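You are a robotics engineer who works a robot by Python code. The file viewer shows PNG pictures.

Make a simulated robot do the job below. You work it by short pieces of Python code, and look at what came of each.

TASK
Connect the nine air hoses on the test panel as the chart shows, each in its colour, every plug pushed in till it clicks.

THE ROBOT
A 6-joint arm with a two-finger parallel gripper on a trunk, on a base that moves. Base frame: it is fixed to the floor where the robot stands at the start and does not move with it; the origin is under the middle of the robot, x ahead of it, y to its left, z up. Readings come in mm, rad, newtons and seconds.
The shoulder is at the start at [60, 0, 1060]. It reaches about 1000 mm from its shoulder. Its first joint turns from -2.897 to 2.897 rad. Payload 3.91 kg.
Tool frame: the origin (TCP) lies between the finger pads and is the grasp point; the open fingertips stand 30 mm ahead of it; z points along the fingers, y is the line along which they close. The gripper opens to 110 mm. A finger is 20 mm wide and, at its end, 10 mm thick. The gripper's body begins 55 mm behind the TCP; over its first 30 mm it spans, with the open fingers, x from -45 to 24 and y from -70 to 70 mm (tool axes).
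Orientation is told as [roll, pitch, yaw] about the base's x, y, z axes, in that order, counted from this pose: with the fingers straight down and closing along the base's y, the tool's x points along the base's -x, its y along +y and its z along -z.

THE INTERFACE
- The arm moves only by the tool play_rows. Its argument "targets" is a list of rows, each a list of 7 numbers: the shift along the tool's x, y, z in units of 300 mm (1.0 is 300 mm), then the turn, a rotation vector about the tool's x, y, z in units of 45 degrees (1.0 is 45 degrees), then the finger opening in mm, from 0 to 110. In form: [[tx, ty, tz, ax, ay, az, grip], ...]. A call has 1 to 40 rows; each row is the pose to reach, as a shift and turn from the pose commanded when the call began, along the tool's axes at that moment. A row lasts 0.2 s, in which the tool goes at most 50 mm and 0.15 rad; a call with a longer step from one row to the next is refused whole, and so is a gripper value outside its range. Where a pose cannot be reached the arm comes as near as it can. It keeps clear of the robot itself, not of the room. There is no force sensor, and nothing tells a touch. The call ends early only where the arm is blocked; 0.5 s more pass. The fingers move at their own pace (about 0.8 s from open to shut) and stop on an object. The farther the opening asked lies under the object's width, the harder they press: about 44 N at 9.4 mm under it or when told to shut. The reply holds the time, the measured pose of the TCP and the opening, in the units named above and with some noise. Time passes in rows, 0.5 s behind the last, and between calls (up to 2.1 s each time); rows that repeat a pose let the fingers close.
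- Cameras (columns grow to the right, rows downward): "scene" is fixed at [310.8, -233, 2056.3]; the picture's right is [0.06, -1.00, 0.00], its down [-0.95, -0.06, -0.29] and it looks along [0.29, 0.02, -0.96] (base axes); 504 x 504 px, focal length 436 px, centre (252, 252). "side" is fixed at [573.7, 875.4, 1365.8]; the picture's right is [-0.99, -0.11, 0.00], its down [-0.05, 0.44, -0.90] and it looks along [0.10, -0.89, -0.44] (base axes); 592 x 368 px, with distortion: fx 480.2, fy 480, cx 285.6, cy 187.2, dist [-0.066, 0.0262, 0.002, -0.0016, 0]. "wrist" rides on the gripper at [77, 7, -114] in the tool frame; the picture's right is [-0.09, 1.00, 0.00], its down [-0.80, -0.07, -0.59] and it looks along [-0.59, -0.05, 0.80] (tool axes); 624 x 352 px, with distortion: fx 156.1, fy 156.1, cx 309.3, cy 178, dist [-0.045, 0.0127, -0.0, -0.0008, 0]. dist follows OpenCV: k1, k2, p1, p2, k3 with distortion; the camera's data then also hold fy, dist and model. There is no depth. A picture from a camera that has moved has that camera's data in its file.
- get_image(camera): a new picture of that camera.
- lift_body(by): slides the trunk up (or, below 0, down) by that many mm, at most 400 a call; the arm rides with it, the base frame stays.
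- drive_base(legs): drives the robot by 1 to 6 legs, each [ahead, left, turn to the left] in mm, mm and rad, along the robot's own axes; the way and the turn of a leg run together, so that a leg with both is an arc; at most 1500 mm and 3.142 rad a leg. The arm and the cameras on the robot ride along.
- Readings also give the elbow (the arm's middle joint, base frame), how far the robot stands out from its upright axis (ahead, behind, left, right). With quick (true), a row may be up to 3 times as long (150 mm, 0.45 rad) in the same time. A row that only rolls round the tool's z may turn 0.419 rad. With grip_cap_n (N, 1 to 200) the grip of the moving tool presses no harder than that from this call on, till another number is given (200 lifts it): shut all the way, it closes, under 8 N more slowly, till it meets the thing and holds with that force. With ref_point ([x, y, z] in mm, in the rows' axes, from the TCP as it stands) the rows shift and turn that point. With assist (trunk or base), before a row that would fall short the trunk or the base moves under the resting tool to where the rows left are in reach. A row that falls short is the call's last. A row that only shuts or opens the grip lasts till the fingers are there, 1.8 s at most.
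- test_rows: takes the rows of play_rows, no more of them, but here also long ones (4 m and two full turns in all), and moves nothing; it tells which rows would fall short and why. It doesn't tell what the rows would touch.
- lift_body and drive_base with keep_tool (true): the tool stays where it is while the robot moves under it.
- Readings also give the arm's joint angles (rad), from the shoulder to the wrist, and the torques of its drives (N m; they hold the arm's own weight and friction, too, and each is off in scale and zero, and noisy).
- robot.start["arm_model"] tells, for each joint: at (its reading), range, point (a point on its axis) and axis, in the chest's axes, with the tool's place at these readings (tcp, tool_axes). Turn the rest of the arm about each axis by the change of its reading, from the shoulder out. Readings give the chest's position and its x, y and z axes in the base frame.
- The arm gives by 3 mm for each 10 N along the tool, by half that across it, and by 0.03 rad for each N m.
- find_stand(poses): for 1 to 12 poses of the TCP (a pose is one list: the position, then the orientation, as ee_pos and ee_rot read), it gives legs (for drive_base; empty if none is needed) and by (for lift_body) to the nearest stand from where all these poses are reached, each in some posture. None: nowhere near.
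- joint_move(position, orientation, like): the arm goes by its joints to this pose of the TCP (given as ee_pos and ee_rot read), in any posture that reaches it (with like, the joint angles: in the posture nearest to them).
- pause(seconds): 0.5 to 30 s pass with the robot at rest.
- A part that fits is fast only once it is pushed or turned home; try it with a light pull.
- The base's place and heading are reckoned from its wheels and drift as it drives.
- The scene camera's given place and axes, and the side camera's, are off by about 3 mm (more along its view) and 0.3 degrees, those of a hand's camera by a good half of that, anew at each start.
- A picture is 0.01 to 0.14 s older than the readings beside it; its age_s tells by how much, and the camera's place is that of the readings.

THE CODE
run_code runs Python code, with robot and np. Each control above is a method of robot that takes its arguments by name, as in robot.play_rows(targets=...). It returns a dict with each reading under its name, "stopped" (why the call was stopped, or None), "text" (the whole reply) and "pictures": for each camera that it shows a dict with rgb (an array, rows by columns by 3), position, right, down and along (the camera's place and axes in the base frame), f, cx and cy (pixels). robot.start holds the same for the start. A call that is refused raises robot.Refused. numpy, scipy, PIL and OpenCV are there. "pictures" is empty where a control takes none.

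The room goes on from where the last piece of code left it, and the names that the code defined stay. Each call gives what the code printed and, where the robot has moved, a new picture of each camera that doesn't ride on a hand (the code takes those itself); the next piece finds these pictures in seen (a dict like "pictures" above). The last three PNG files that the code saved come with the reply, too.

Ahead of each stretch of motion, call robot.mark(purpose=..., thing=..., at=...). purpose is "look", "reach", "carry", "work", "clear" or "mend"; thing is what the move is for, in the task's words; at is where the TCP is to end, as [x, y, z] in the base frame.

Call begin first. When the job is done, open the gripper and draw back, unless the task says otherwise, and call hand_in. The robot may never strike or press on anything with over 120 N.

Request:
begin()

```text
The code runs in /workdir/runs/start0.
clock: 0.0
ee_pos: [435.5, 49.8, 1158.0]
ee_rot: [0.0, 0.002, 0.0]
gripper_width: 109.8
joint angles: [-0.305, 0.192, 0.0, 1.602, 0.0, 1.347, 0.305]
joint torques: [0.12, -14.88, -0.06, -11.16, -0.96, 0.07, -0.04]
elbow: [91.6, 11.4, 1492.9]
trunk travel left (down, up): [-475.0, 65.0]
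robot x, y, heading: [-1.2, 0.5, -0.001]
stands out: [481.0, 280.0, 280.0, 280.0]
chest position: [0.6, 0.2, 1059.6]
chest axes: [[1.0, 0.0, -0.0004], [0.0, 1.0, -0.0002], [0.0004, 0.0002, 1.0]]
at 0 s; pictures: scene, side
```

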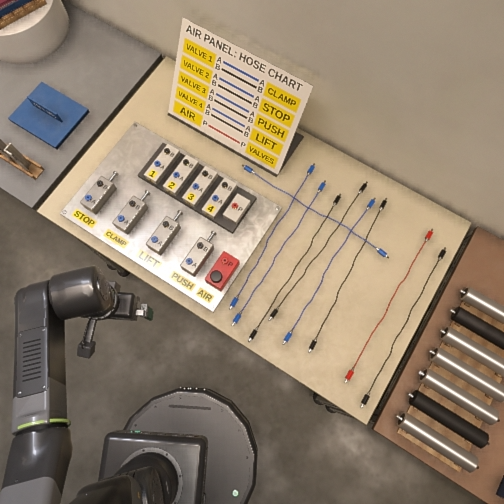

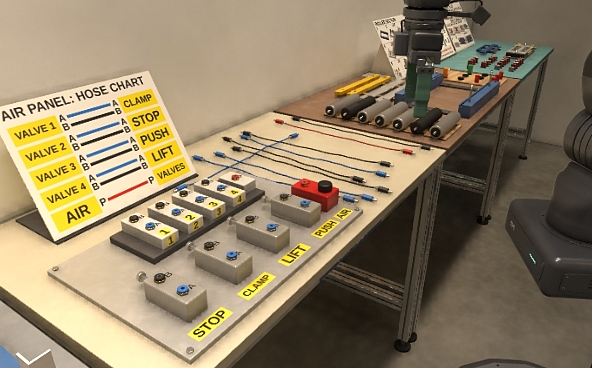

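```python
import cv2, json
from PIL import Image
s=robot.start
for k,v in s.items():
    if k!='pictures': print(k, v)
for k,p in s['pictures'].items():
    print(k,{a:b for a,b in p.items() if a!='rgb'})
def save(img,name,crop=None,sc=3):
    if crop is not None:
        x0,y0,x1,y1=crop; img=img[y0:y1,x0:x1]
    img=cv2.resize(img,None,fx=sc,fy=sc,interpolation=cv2.INTER_CUBIC)
    Image.fromarray(img).save(name)
save(s['pictures']['scene']['rgb'],'a.png',(40,0,480,440),3)
save(s['pictures']['side']['rgb'],'b.png',(0,60,450,368),3)
w=robot.get_image(camera='wrist')
print(w.keys()); 
pw=w['pictures']['wrist']
print({a:b for a,b in pw.items() if a!='rgb'})
save(pw['rgb'],'c.png',None,2)
```

```text
stopped None
text clock: 0.0
ee_pos: [435.5, 49.8, 1158.0]
ee_rot: [0.0, 0.002, 0.0]
gripper_width: 109.8
joint angles: [-0.305, 0.192, 0.0, 1.602, 0.0, 1.347, 0.305]
joint torques: [0.12, -14.88, -0.06, -11.16, -0.96, 0.07, -0.04]
elbow: [91.6, 11.4, 1492.9]
trunk travel left (down, up): [-475.0, 65.0]
robot x, y, heading: [-1.2, 0.5, -0.001]
stands out: [481.0, 280.0, 280.0, 280.0]
chest position: [0.6, 0.2, 1059.6]
chest axes: [[1.0, 0.0, -0.0004], [0.0, 1.0, -0.0002], [0.0004, 0.0002, 1.0]]
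clock 0.0
ee_pos [435.5, 49.8, 1158.0]
ee_rot [0.0, 0.002, 0.0]
gripper_width 109.8
joint angles [-0.305, 0.192, 0.0, 1.602, 0.0, 1.347, 0.305]
joint torques [0.12, -14.88, -0.06, -11.16, -0.96, 0.07, -0.04]
elbow [91.6, 11.4, 1492.9]
trunk travel left (down, up) [-475.0, 65.0]
robot x, y, heading [-1.2, 0.5, -0.001]
stands out [481.0, 280.0, 280.0, 280.0]
chest position [0.6, 0.2, 1059.6]
chest axes [[1.0, 0.0, -0.0004], [0.0, 1.0, -0.0002], [0.0004, 0.0002, 1.0]]
arm_model {'at': [-0.30491, 0.19129, 0.0, 1.60291, -0.00017, 1.34739, 0.30473], 'range': [[-2.86234, 2.86234], [-1.46608, 2.05949], [0.0, 0.0], [0.03491, 2.6529], [-2.86234, 2.86234], [-2.00713, 2.00713], [-3.00197, 3.00197]], 'point': [[59.6, -0.2, -179.9], [59.6, -0.2, 0.1], [82.9, 7.1, 126.8], [90.5, 9.5, 431.8], [187.2, 39.9, 357.6], [434.4, 49.5, 303.5], [434.5, 49.5, 233.5]], 'axis': [[0.0004, 0.0002, -1.0], [-0.3001, 0.9539, 0.0001], [0.0, 0.0, 0.0], [-0.3001, 0.9539, 0.0001], [0.9303, 0.2927, -0.221], [-0.3002, 0.9539, 0.0], [0.0005, 0.0001, -1.0]], 'slides': [False, False, False, False, False, False, False], 'tcp': [434.5, 49.5, 98.5], 'tool_axes': [[-1.0, -0.0001, -0.0005], [-0.0001, 1.0, 0.0001], [0.0005, 0.0001, -1.0]]}
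scene {'position': array([ 310.8, -233. , 2056.3]), 'right': array([ 0.0593, -0.9982,  0.    ]), 'down': array([-0.9548, -0.0567, -0.2919]), 'along': array([ 0.2914,  0.0173, -0.9564]), 'f': 436.2, 'cx': 252.0, 'cy': 252.0, 'age_s': 0.104}
wrist {'position': array([ 360.3,   55.8, 1273. ]), 'right': array([8.720e-02, 9.962e-01, 2.000e-04]), 'down': array([ 0.8014, -0.0703,  0.5941]), 'along': array([ 0.5917, -0.0517, -0.8045]), 'f': 156.1, 'cx': 309.3, 'cy': 178.0, 'fy': 156.1, 'dist': array([-0.045 ,  0.0127, -0.    , -0.0008,  0.    ]), 'model': 'radial', 'age_s': 0.046}
side {'position': array([ 573.7,  875.4, 1365.8]), 'right': array([-0.9942, -0.1073,  0.    ]), 'down': array([-0.0475,  0.4403, -0.8966]), 'along': array([ 0.0962, -0.8914, -0.4428]), 'f': 480.2, 'cx': 285.6, 'cy': 187.2, 'fy': 480.0, 'dist': array([-0.066 ,  0.0262,  0.002 , -0.0016,  0.    ]), 'model': 'radial', 'age_s': 0.094}
dict_keys(['stopped', 'text', 'taken', 'pictures'])
{'position': array([ 360.3,   55.8, 1273. ]), 'right': array([8.720e-02, 9.962e-01, 2.000e-04]), 'down': array([ 0.8014, -0.0703,  0.5941]), 'along': array([ 0.5917, -0.0517, -0.8045]), 'f': 156.1, 'cx': 309.3, 'cy': 178.0, 'fy': 156.1, 'dist': array([-0.045 ,  0.0127, -0.    , -0.0008,  0.    ]), 'model': 'radial', 'age_s': 0.046}
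at 0 s; pictures: a.png, b.png, c.png
```

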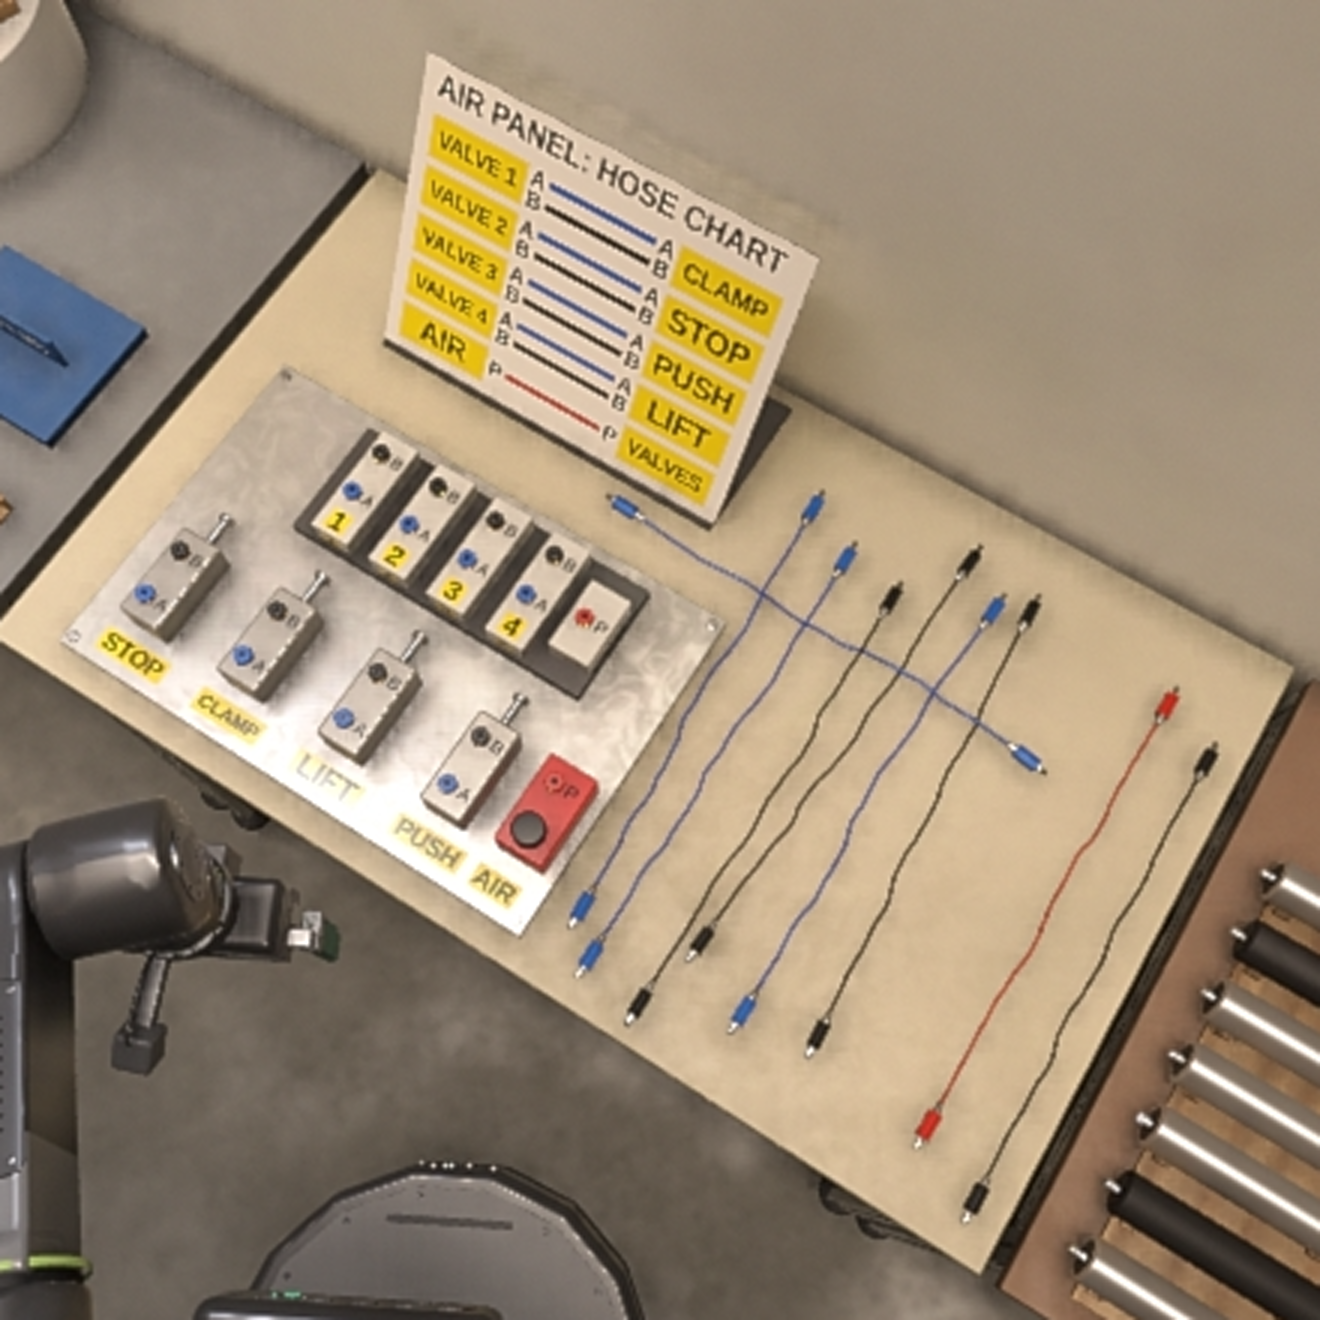

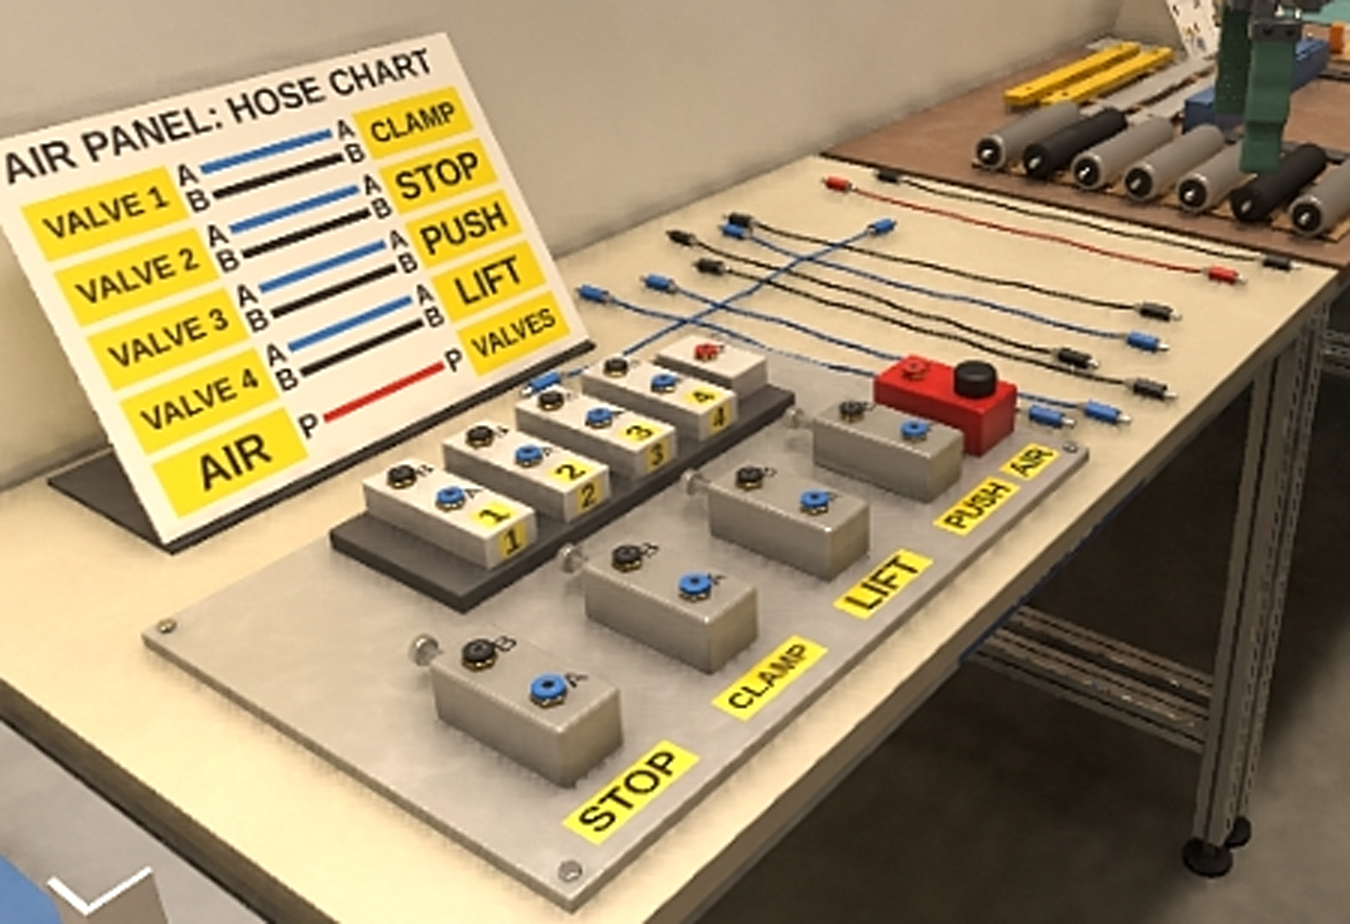

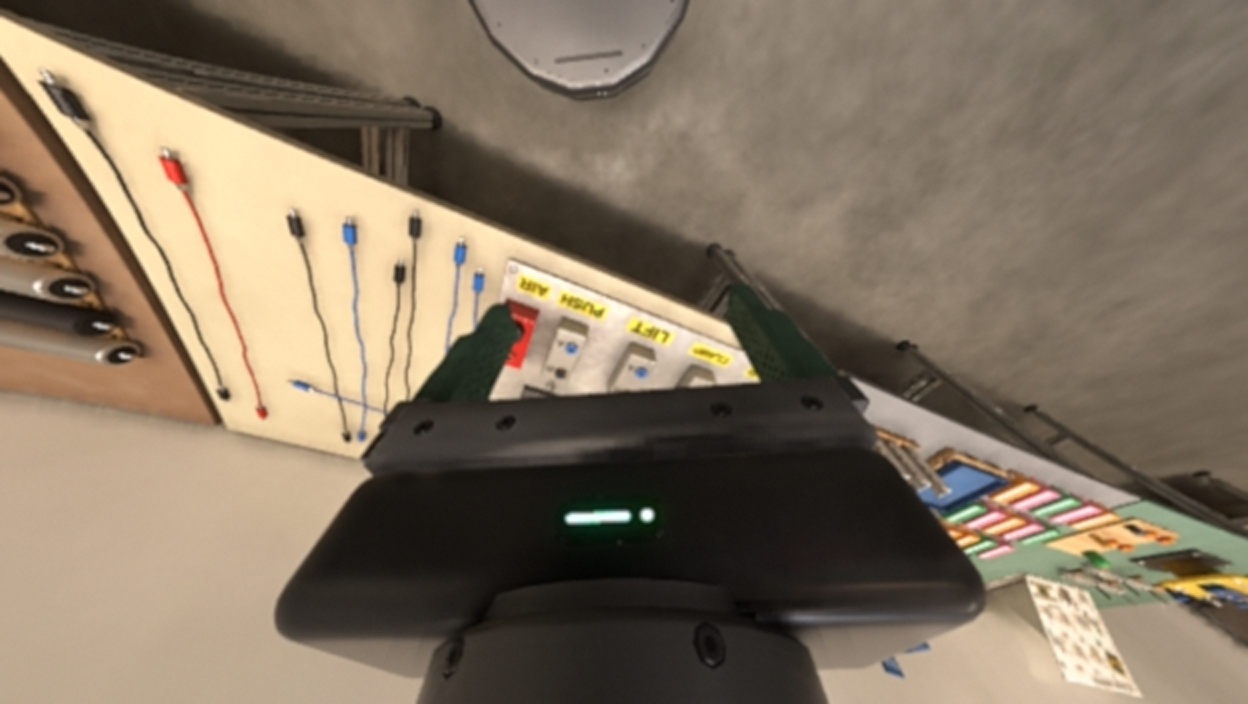

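```python
from scipy.spatial.transform import Rotation as Rot
from scipy.optimize import least_squares
def snap(cam,n=1):
    acc=None
    for i in range(n):
        p=robot.get_image(camera=cam)['pictures'][cam]
        acc=p['rgb'].astype(float) if acc is None else acc+p['rgb']
    q=dict(p); q['rgb']=np.clip(acc/n+0.5,0,255).astype(np.uint8); return q
def camR(p):
    M=np.stack([p['right'],p['down'],p['along']],1)
    U,S,Vt=np.linalg.svd(M); return U@Vt
def KD(p):
    K=np.array([[p['f'],0,p['cx']],[0,p.get('fy',p['f']),p['cy']],[0,0,1.]])
    return K,np.array(p.get('dist',np.zeros(5)),float)
def proj(p,X):
    X=np.atleast_2d(np.array(X,float)); c=(X-p['position'])@camR(p)
    K,D=KD(p); x=c[:,0]/c[:,2]; y=c[:,1]/c[:,2]; r2=x*x+y*y
    k=1+D[0]*r2+D[1]*r2**2+D[4]*r2**3
    xd=x*k+2*D[2]*x*y+D[3]*(r2+2*x*x); yd=y*k+D[2]*(r2+2*y*y)+2*D[3]*x*y
    return np.stack([K[0,0]*xd+K[0,2],K[1,1]*yd+K[1,2]],1)
def ray(p,uv):
    K,D=KD(p); xd=(uv[0]-K[0,2])/K[0,0]; yd=(uv[1]-K[1,2])/K[1,1]; x,y=xd,yd
    for i in range(30):
        r2=x*x+y*y;k=1+D[0]*r2+D[1]*r2**2+D[4]*r2**3
        x=(xd-2*D[2]*x*y-D[3]*(r2+2*x*x))/k; y=(yd-D[2]*(r2+2*y*y)-2*D[3]*x*y)/k
    d=camR(p)@np.array([x,y,1.]); return d/np.linalg.norm(d)
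def onz(p,uv,z):
    d=ray(p,uv); return p['position']+d*(z-p['position'][2])/d[2]
def tri(obs):
    A=np.zeros((3,3));b=np.zeros(3)
    for p,uv in obs:
        d=ray(p,uv);M=np.eye(3)-np.outer(d,d);A+=M;b+=M@p['position']
    X=np.linalg.solve(A,b)
    return X,[np.round(proj(p,X)[0]-uv,2) for p,uv in obs]
def zoom(img,name,crop,sc,step=10,pts=None):
    x0,y0,x1,y1=crop
    im=cv2.resize(img[y0:y1,x0:x1],None,fx=sc,fy=sc,interpolation=cv2.INTER_CUBIC).copy()
    for x in range((x0//step+1)*step,x1,step):
        X=int((x-x0+0.5)*sc); cv2.line(im,(X,0),(X,8),(255,0,255),1); cv2.putText(im,str(x),(X-12,20),0,0.4,(255,0,255),1)
    for y in range((y0//step+1)*step,y1,step):
        Y=int((y-y0+0.5)*sc); cv2.line(im,(0,Y),(8,Y),(255,0,255),1); cv2.putText(im,str(y),(10,Y+4),0,0.4,(255,0,255),1)
    if pts is not None:
        for u,v in pts:
            c=(int(round((u-x0+.5)*sc-.5)),int(round((v-y0+.5)*sc-.5)))
            cv2.drawMarker(im,c,(0,255,0),cv2.MARKER_CROSS,9,1)
    if name: Image.fromarray(im).save(name)
    return im
np.set_printoptions(precision=2,suppress=True,linewidth=150)
SC0=snap('scene',8); SD0=snap('side',8); W0=snap('wrist',6)
zoom(SC0['rgb'],'a.png',(55,115,285,320),6)
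zoom(SD0['rgb'],'b.png',(100,160,380,340),5)
zoom(SD0['rgb'],'c.png',(160,100,450,215),5)
```

```text
at 0 s; pictures: a.png, b.png, c.png
```

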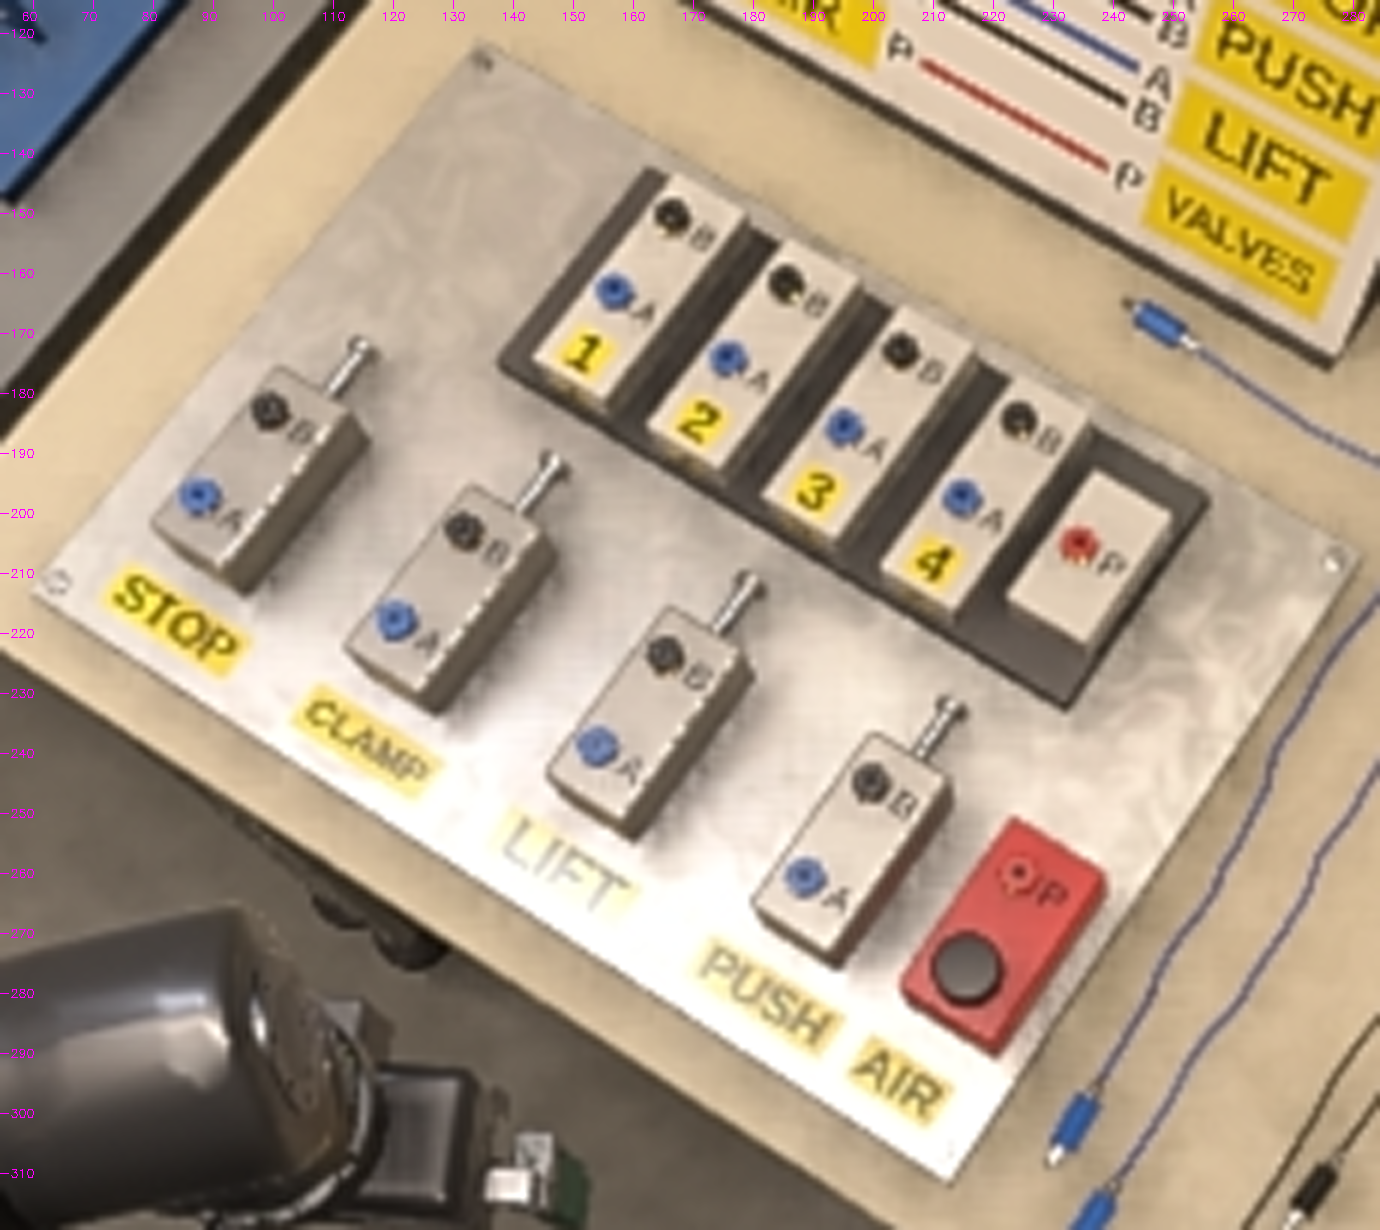

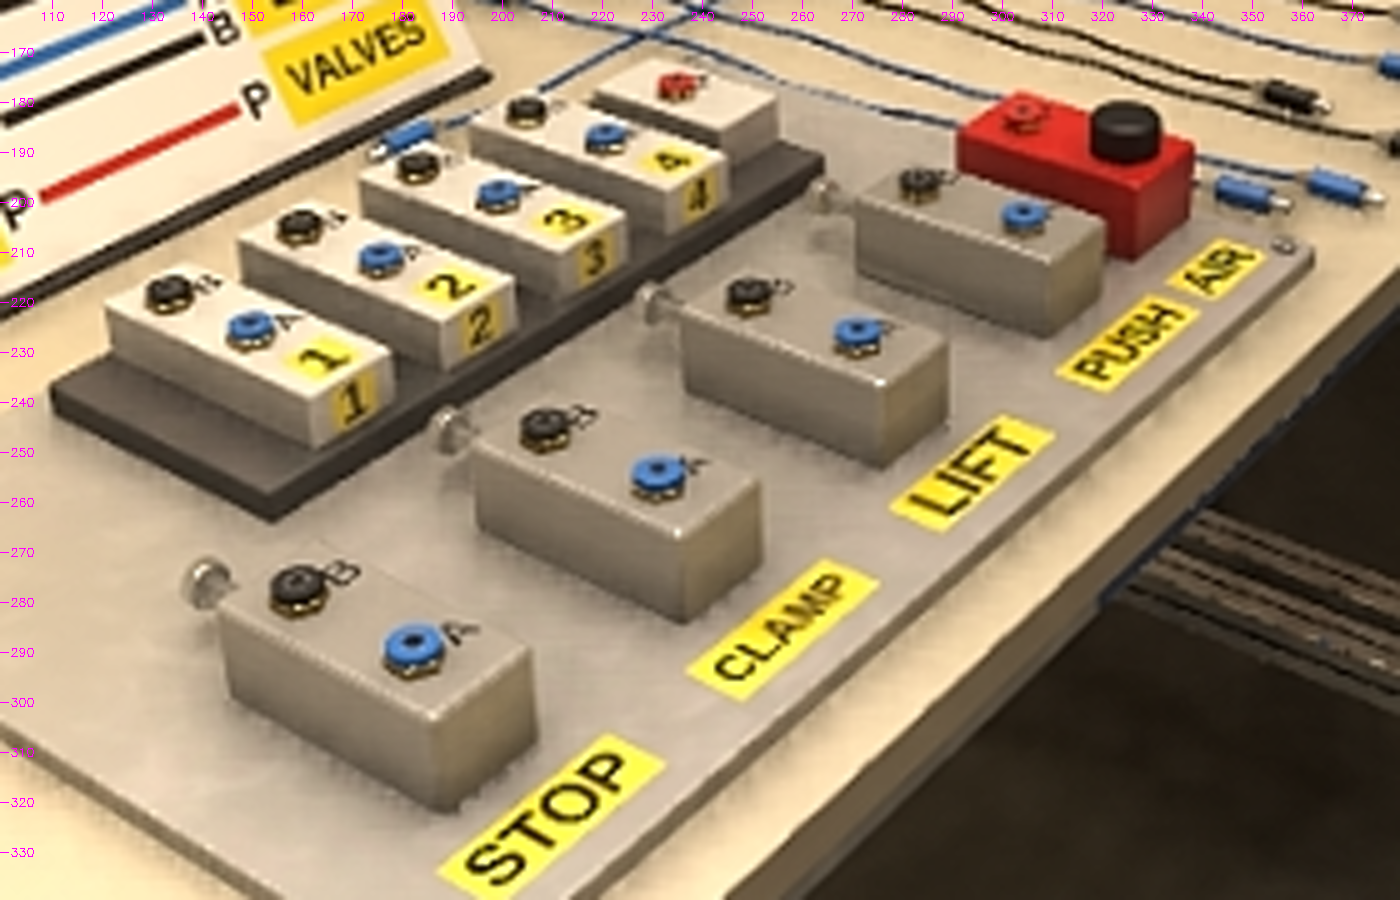

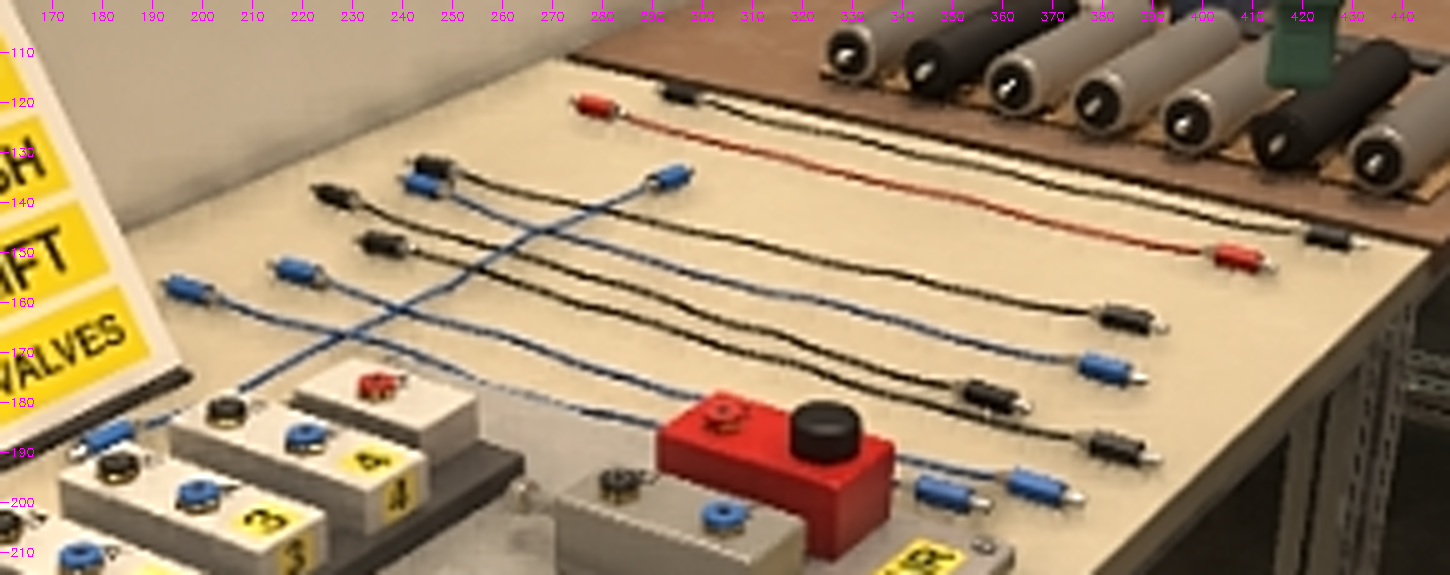

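```python
def zc(X,Y,crop,sc): return np.array([(X+.5)/sc-.5+crop[0],(Y+.5)/sc-.5+crop[1]])
ca=((55,115),6); cb=((100,160),5); cc=((160,100),5)
pa={'1B':(671,215),'1A':(613,290),'2B':(785,282),'2A':(727,357),'3B':(900,349),'3A':(843,426),'4B':(1018,417),'4A':(961,497),'VP':(1078,543),
'SB':(268,410),'SA':(199,496),'CB':(463,530),'CA':(395,620),'LB':(664,654),'LA':(596,745),'PB':(869,781),'PA':(804,877),'AP':(1016,873)}
pb={'1B':(169,287),'1A':(251,323),'2B':(299,221),'2A':(380,253),'3B':(417,161),'3A':(497,191),'4B':(526,105),'4A':(605,132),'VP':(677,82),
'SB':(298,578),'SA':(414,642),'CB':(545,421),'CA':(658,469),'LB':(749,290),'LA':(858,329),'PB':(920,178),'PA':(1024,212),'AP':(1022,110)}
P0={}
for k in pa:
    X,e=tri([(SC0,zc(*pa[k],*ca)),(SD0,zc(*pb[k],*cb))]); P0[k]=X; print(k,X,e)
for nm,a,b in [('scr',(1332,558),None),('scr2',(945,1155),(1284,245)),('knob',(967,967),(1125,117))]:
    if b: print(nm,tri([(SC0,zc(*a,*ca)),(SD0,zc(*b,*cb))]))
zoom(SC0['rgb'],'a.png',(225,150,465,420),5)
```

```text
1B [974.26  66.4  880.19] [array([0.04, 0.36]), array([-0.48, -0.22])]
1A [930.42  90.49 880.21] [array([0.03, 0.37]), array([-0.51, -0.23])]
2B [940.52   5.09 879.82] [array([0.02, 0.27]), array([-0.35, -0.16])]
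2A [896.93  29.43 880.26] [array([0.02, 0.35]), array([-0.45, -0.2 ])]
3B [906.91 -55.84 879.79] [array([0.01, 0.27]), array([-0.32, -0.15])]
3A [863.39 -31.59 879.6 ] [array([0.01, 0.3 ]), array([-0.37, -0.16])]
4B [ 872.96 -117.37  880.28] [array([0.  , 0.32]), array([-0.37, -0.16])]
4A [828.97 -92.87 880.19] [array([-0. ,  0.2]), array([-0.24, -0.1 ])]
VP [ 807.84 -151.61  879.61] [array([-0.01,  0.38]), array([-0.42, -0.18])]
SB [854.04 251.83 881.55] [array([0.02, 0.37]), array([-0.61, -0.25])]
SA [806.46 278.56 880.16] [array([0.01, 0.52]), array([-0.87, -0.34])]
CB [796.41 147.33 880.44] [array([-0.  ,  0.43]), array([-0.63, -0.25])]
CA [748.18 173.55 880.33] [array([-0.02,  0.35]), array([-0.54, -0.2 ])]
LB [738.53  42.45 879.75] [array([-0.02,  0.41]), array([-0.55, -0.21])]
LA [690.47  69.14 880.32] [array([-0.05,  0.47]), array([-0.64, -0.22])]
PB [680.38 -61.78 880.65] [array([-0.04,  0.4 ]), array([-0.49, -0.17])]
PA [632.17 -35.81 880.01] [array([-0.04,  0.3 ]), array([-0.38, -0.12])]
AP [ 639.98 -134.6   881.11] [array([-0.02,  0.19]), array([-0.22, -0.07])]
scr2 (array([ 515.02, -107.82,  830.93]), [array([ 0.01, -0.06]), array([0.08, 0.02])])
knob (array([ 591.67, -116.28,  888.82]), [array([-0.04,  0.24]), array([-0.27, -0.08])])
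at 0 s; pictures: a.png
```

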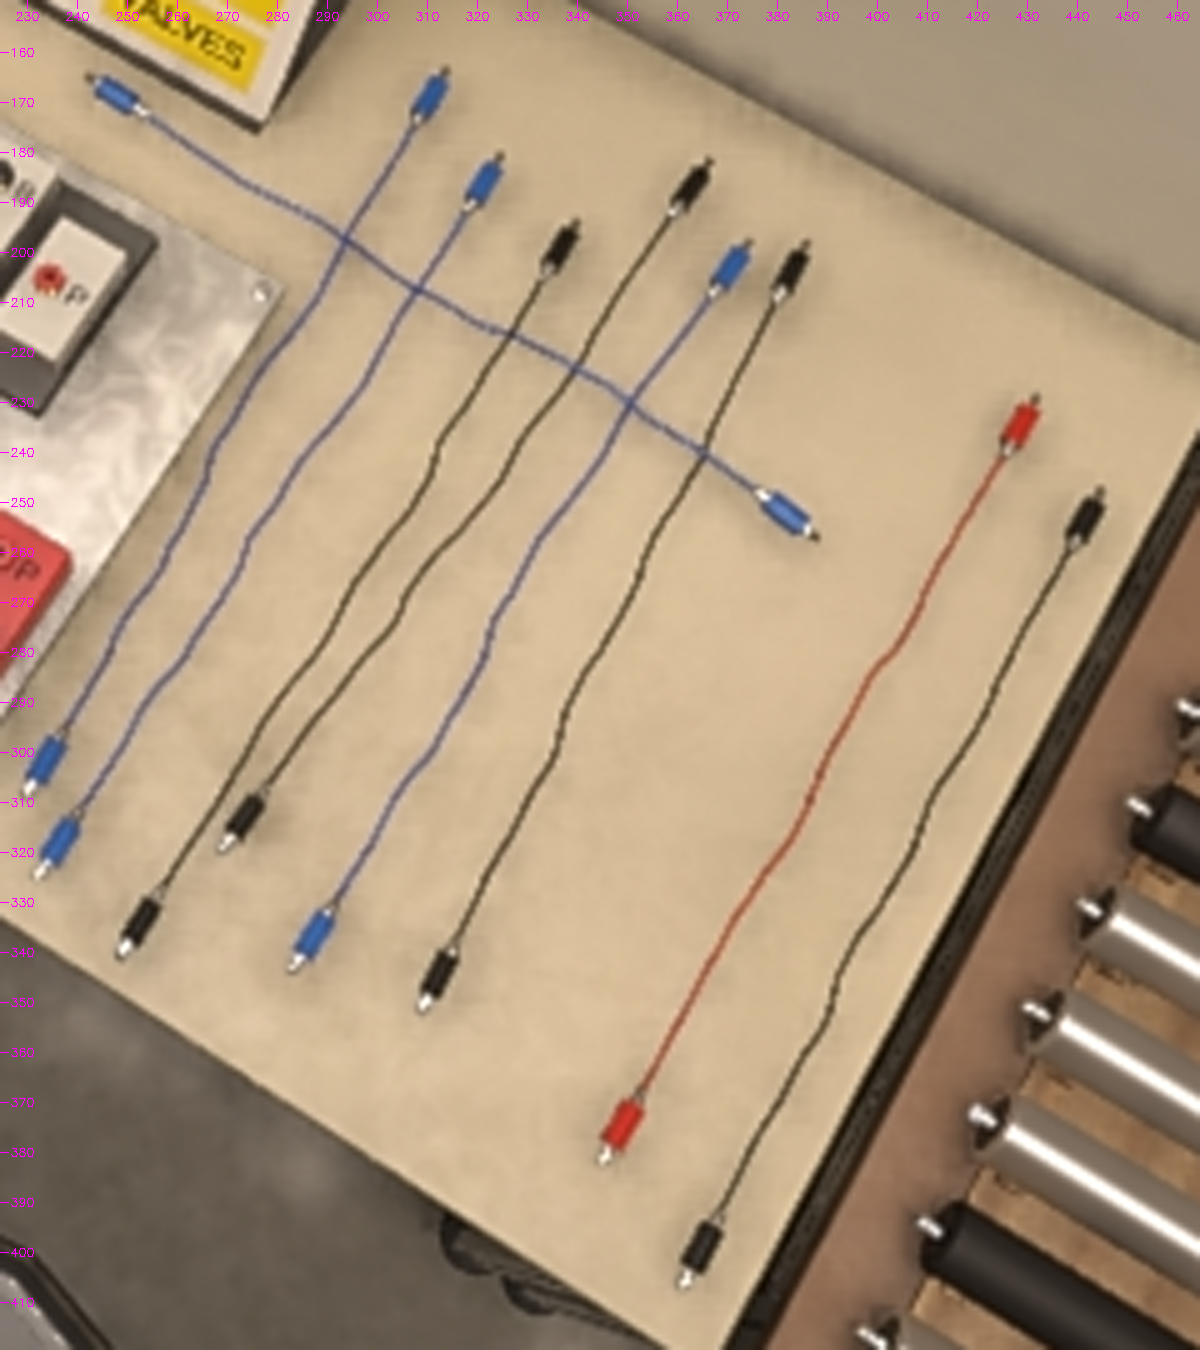

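```python
cs=((225,150),5)
pl={'X_l':((116,94),(108,437)),'X_r':((787,514),(671,177)),
'b1f':((430,96),(188,290)),'b1n':((46,760),(943,493)),
'b2f':((483,182),(296,271)),'b2n':((58,843),(1037,486)),
'k1f':((559,247),(381,243)),'k1n':((139,921),(1117,447)),
'k2f':((691,186),(335,196)),'k2n':((242,817),(990,396)),
'b3f':((731,268),(423,185)),'b3n':((312,935),(1104,368)),
'k3f':((791,269),(433,167)),'k3n':((438,973),(1126,319)),
'rf':((1020,424),(595,106)),'rn':((621,1124),(1238,258)),
'k4f':((1085,517),(681,94)),'k4n':((701,1247),(1327,238))}
th=np.radians(-28.86); V=np.array([np.cos(th),np.sin(th),0]); U=np.array([np.sin(th),-np.cos(th),0]); Z=np.array([0,0,1.])
O=P0['SA'].copy(); O[2]=0
def uv(X): X=np.array(X)-O; return np.array([X@U,X@V,X[2]])
def xy(u,v,z): return O+u*U+v*V+z*Z
PL0={}
for k,(a,b) in pl.items():
    X,e=tri([(SC0,zc(*a,*cs)),(SD0,zc(*b,*cc))]); PL0[k]=X; print(k,X,uv(X),e)
for k in P0: print(k,uv(P0[k]))
zt=825
for nm,p in [('tabNL',(40+0/3,638/3)),('tabFL',(40+378/3,170/3)),('tabFR',(40+1293/3,668/3)),('tabNR',(40+981/3,1274/3)),('chartbL',(40+384/3,346/3)),('chartbR',(40+712/3,528/3)),('chartback',(40+791/3,408/3))]:
    X=onz(SC0,p,zt); print(nm,X,uv(X))
for nm,a,b in [('chartTR',(40+818/3,257/3),(444/3,60+32/3)),('chartBL',(40+386/3,340/3),(168/3,60+541/3)),('panelFL',(40+284/3,365/3),(143/3,60+634/3)),('panelNL',(40+60/3,641/3),(575/3,60+897/3)),('tabFR',(40+1293/3,668/3),(815/3,60+155/3)),('tabNR',(40+981/3,1274/3),(1343/3,60+270/3))]:
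    X,e=tri([(SC0,np.array(a)-.33),(SD0,np.array(b)-.33)]); print(nm,X,uv(X),e)
for nm,p in [('panelFR',(1362,556)),('panelNR',(950,1184))]:
    X=onz(SC0,zc(*p,*ca),831); print(nm,X,uv(X))
for a,b in [((1035,396),(1007,455)),((604,1163),(641,1091)),((614,1143),(631,1104)),((29,793),(64,730)),((814,538),(757,491))]:
    A=onz(SC0,zc(*a,*cs),832);B=onz(SC0,zc(*b,*cs),832);print(np.linalg.norm(A-B))
print('robot',uv([0,0,0]))
```

```text
X_l [ 955.7  -181.58  827.84] [330.96 352.8  827.84] [array([0.01, 0.43]), array([-0.47, -0.22])]
X_r [ 705.93 -592.86  827.55] [811.72 332.56 827.55] [array([-0.02,  0.22]), array([-0.19, -0.07])]
b1f [ 967.94 -377.77  825.95] [496.88 458.22 825.95] [array([0.  , 0.14]), array([-0.14, -0.06])]
b1n [ 534.11 -167.63  826.19] [522.23 -23.16 826.19] [array([-0.06,  0.3 ]), array([-0.35, -0.09])]
b2f [ 911.26 -411.63  826.22] [553.89 424.92 826.22] [array([ 0.  , -0.02]), array([0.02, 0.01])]
b2n [ 487.8  -177.86  827.16] [553.55 -58.78 827.16] [array([-0.02,  0.1 ]), array([-0.12, -0.03])]
k1f [ 869.71 -458.46  827.29] [614.96 411.13 827.29] [array([-0.  ,  0.02]), array([-0.02, -0.01])]
k1n [ 446.33 -225.82  827.11] [615.56 -71.95 827.11] [array([-0.09,  0.4 ]), array([-0.44, -0.1 ])]
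k2f [ 916.37 -540.14  825.48] [663.97 491.42 825.48] [array([-0.  ,  0.02]), array([-0.02, -0.01])]
k2n [ 508.27 -280.6   826.58] [633.64   8.73 826.58] [array([-0.05,  0.25]), array([-0.27, -0.07])]
b3f [ 863.08 -563.58  826.15] [710.22 456.06 826.15] [array([ 0.01, -0.15]), array([0.13, 0.06])]
b3n [ 445.27 -322.52  826.78] [700.76 -26.2  826.78] [array([-0.02,  0.08]), array([-0.08, -0.02])]
k3f [ 863.98 -600.23  825.61] [741.88 474.55 825.61] [array([-0.01,  0.1 ]), array([-0.09, -0.04])]
k3n [ 428.33 -392.91  826.22] [770.59  -7.06 826.22] [array([-0.04,  0.21]), array([-0.21, -0.04])]
rf [ 771.84 -733.61  826.67] [903.17 458.22 826.67] [array([ 0.01, -0.11]), array([0.09, 0.03])]
rn [ 353.58 -493.59  826.54] [894.84 -23.94 826.54] [array([-0.05,  0.23]), array([-0.21, -0.04])]
k4f [ 714.83 -768.29  826.63] [961.06 425.04 826.63] [array([-0.02,  0.21]), array([-0.16, -0.06])]
k4n [ 293.28 -536.34  825.41] [961.39 -56.11 825.41] [array([ 0.  , -0.01]), array([0.01, 0.  ])]
1B [104.82 249.37 880.19]
1A [104.88 199.34 880.21]
2B [174.8  249.41 879.82]
2A [174.52 199.48 880.26]
3B [244.39 249.39 879.79]
3A [244.15 199.56 879.6 ]
4B [314.66 249.35 880.28]
4A [314.43 198.99 880.19]
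VP [376.08 208.84 879.61]
SB [  0.45  54.58 881.55]
SA [  0.     0.   880.16]
CB [119.79  54.54 880.44]
CA [120.1   -0.36 880.33]
LB [239.58  54.47 879.75]
LA [239.4   -0.5  880.32]
PB [358.93  53.85 880.65]
PA [359.45  -0.91 880.01]
AP [442.2   53.62 881.11]
tabNL [772.37 438.93 825.  ] [-124.   -107.26  825.  ]
tabFL [1365.44  124.15  825.  ] [-134.57  564.08  825.  ]
tabFR [ 817.31 -863.97  825.  ] [995.39 560.97 825.  ]
tabNR [ 229.35 -541.19  825.  ] [ 996.5  -109.76  825.  ]
chartbL [1135.16   90.57  825.  ] [  5.99 378.62 825.  ]
chartbR [ 937.86 -274.86  825.  ] [421.27 382.21 825.  ]
chartback [1084.65 -353.29  825.  ] [419.1  548.61 825.  ]
chartTR [1073.59 -346.92 1085.55] [ 418.86  535.85 1085.55] [array([0.02, 0.18]), array([-0.15, -0.09])]
chartBL [1142.66   89.96  827.04] [  2.9  385.47 827.04] [array([-0.  , -0.01]), array([0.02, 0.01])]
panelFL [1101.77  195.21  828.46] [-69.54 298.86 828.46] [array([0.12, 0.61]), array([-0.97, -0.43])]
panelNL [769.33 376.17 829.76] [-67.56 -79.63 829.76] [array([-0.03,  0.82]), array([-1.57, -0.57])]
tabFR [ 817.91 -865.13  820.19] [996.12 562.06 820.19] [array([-0.07,  0.73]), array([-0.54, -0.23])]
tabNR [ 226.6  -541.09  818.96] [ 997.73 -112.22  818.96] [array([-0.27,  1.24]), array([-1.07, -0.13])]
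panelFR [ 831.03 -291.95  831.  ] [487.8  296.89 831.  ]
panelNR [ 501.3  -111.33  831.  ] [488.76 -79.07 831.  ]
42.64128739290923
43.65981728493845
22.866549978563388
40.984111849078566
42.284740890754236
robot [ 633.22 -571.85    0.  ]
at 0 s; pictures: none, as the robot has not moved
```

```python
R0=np.diag([-1.,1,-1])
def rpy2R(r): return Rot.from_euler('xyz',r).as_matrix()@R0
def R2rpy(R): return Rot.from_matrix(R@R0.T).as_euler('xyz')
p0=np.array(s['ee_pos']);Rt=rpy2R(s['ee_rot'])
pts=[p0+Rt@np.array(q) for q in [(10,55,30),(-10,55,30),(10,65,30),(-10,65,30),(10,-55,30),(-10,-55,30),(24,70,-55),(-45,70,-55),(24,-70,-55),(-45,-70,-55),(24,70,-85),(-45,70,-85),(77,7,-114),(0,0,-135),(0,0,-205),(0,0,0)]]
zoom(SD0['rgb'],'a.png',(370,0,510,130),8,pts=proj(SD0,pts))
zoom(SC0['rgb'],'b.png',(10,255,170,370),8,pts=proj(SC0,pts))
zoom(W0['rgb'],'c.png',(130,100,500,352),4,step=20,pts=proj(W0,pts[:10]+[pts[-1]]))
```

```text
at 0 s; pictures: a.png, b.png, c.png
```

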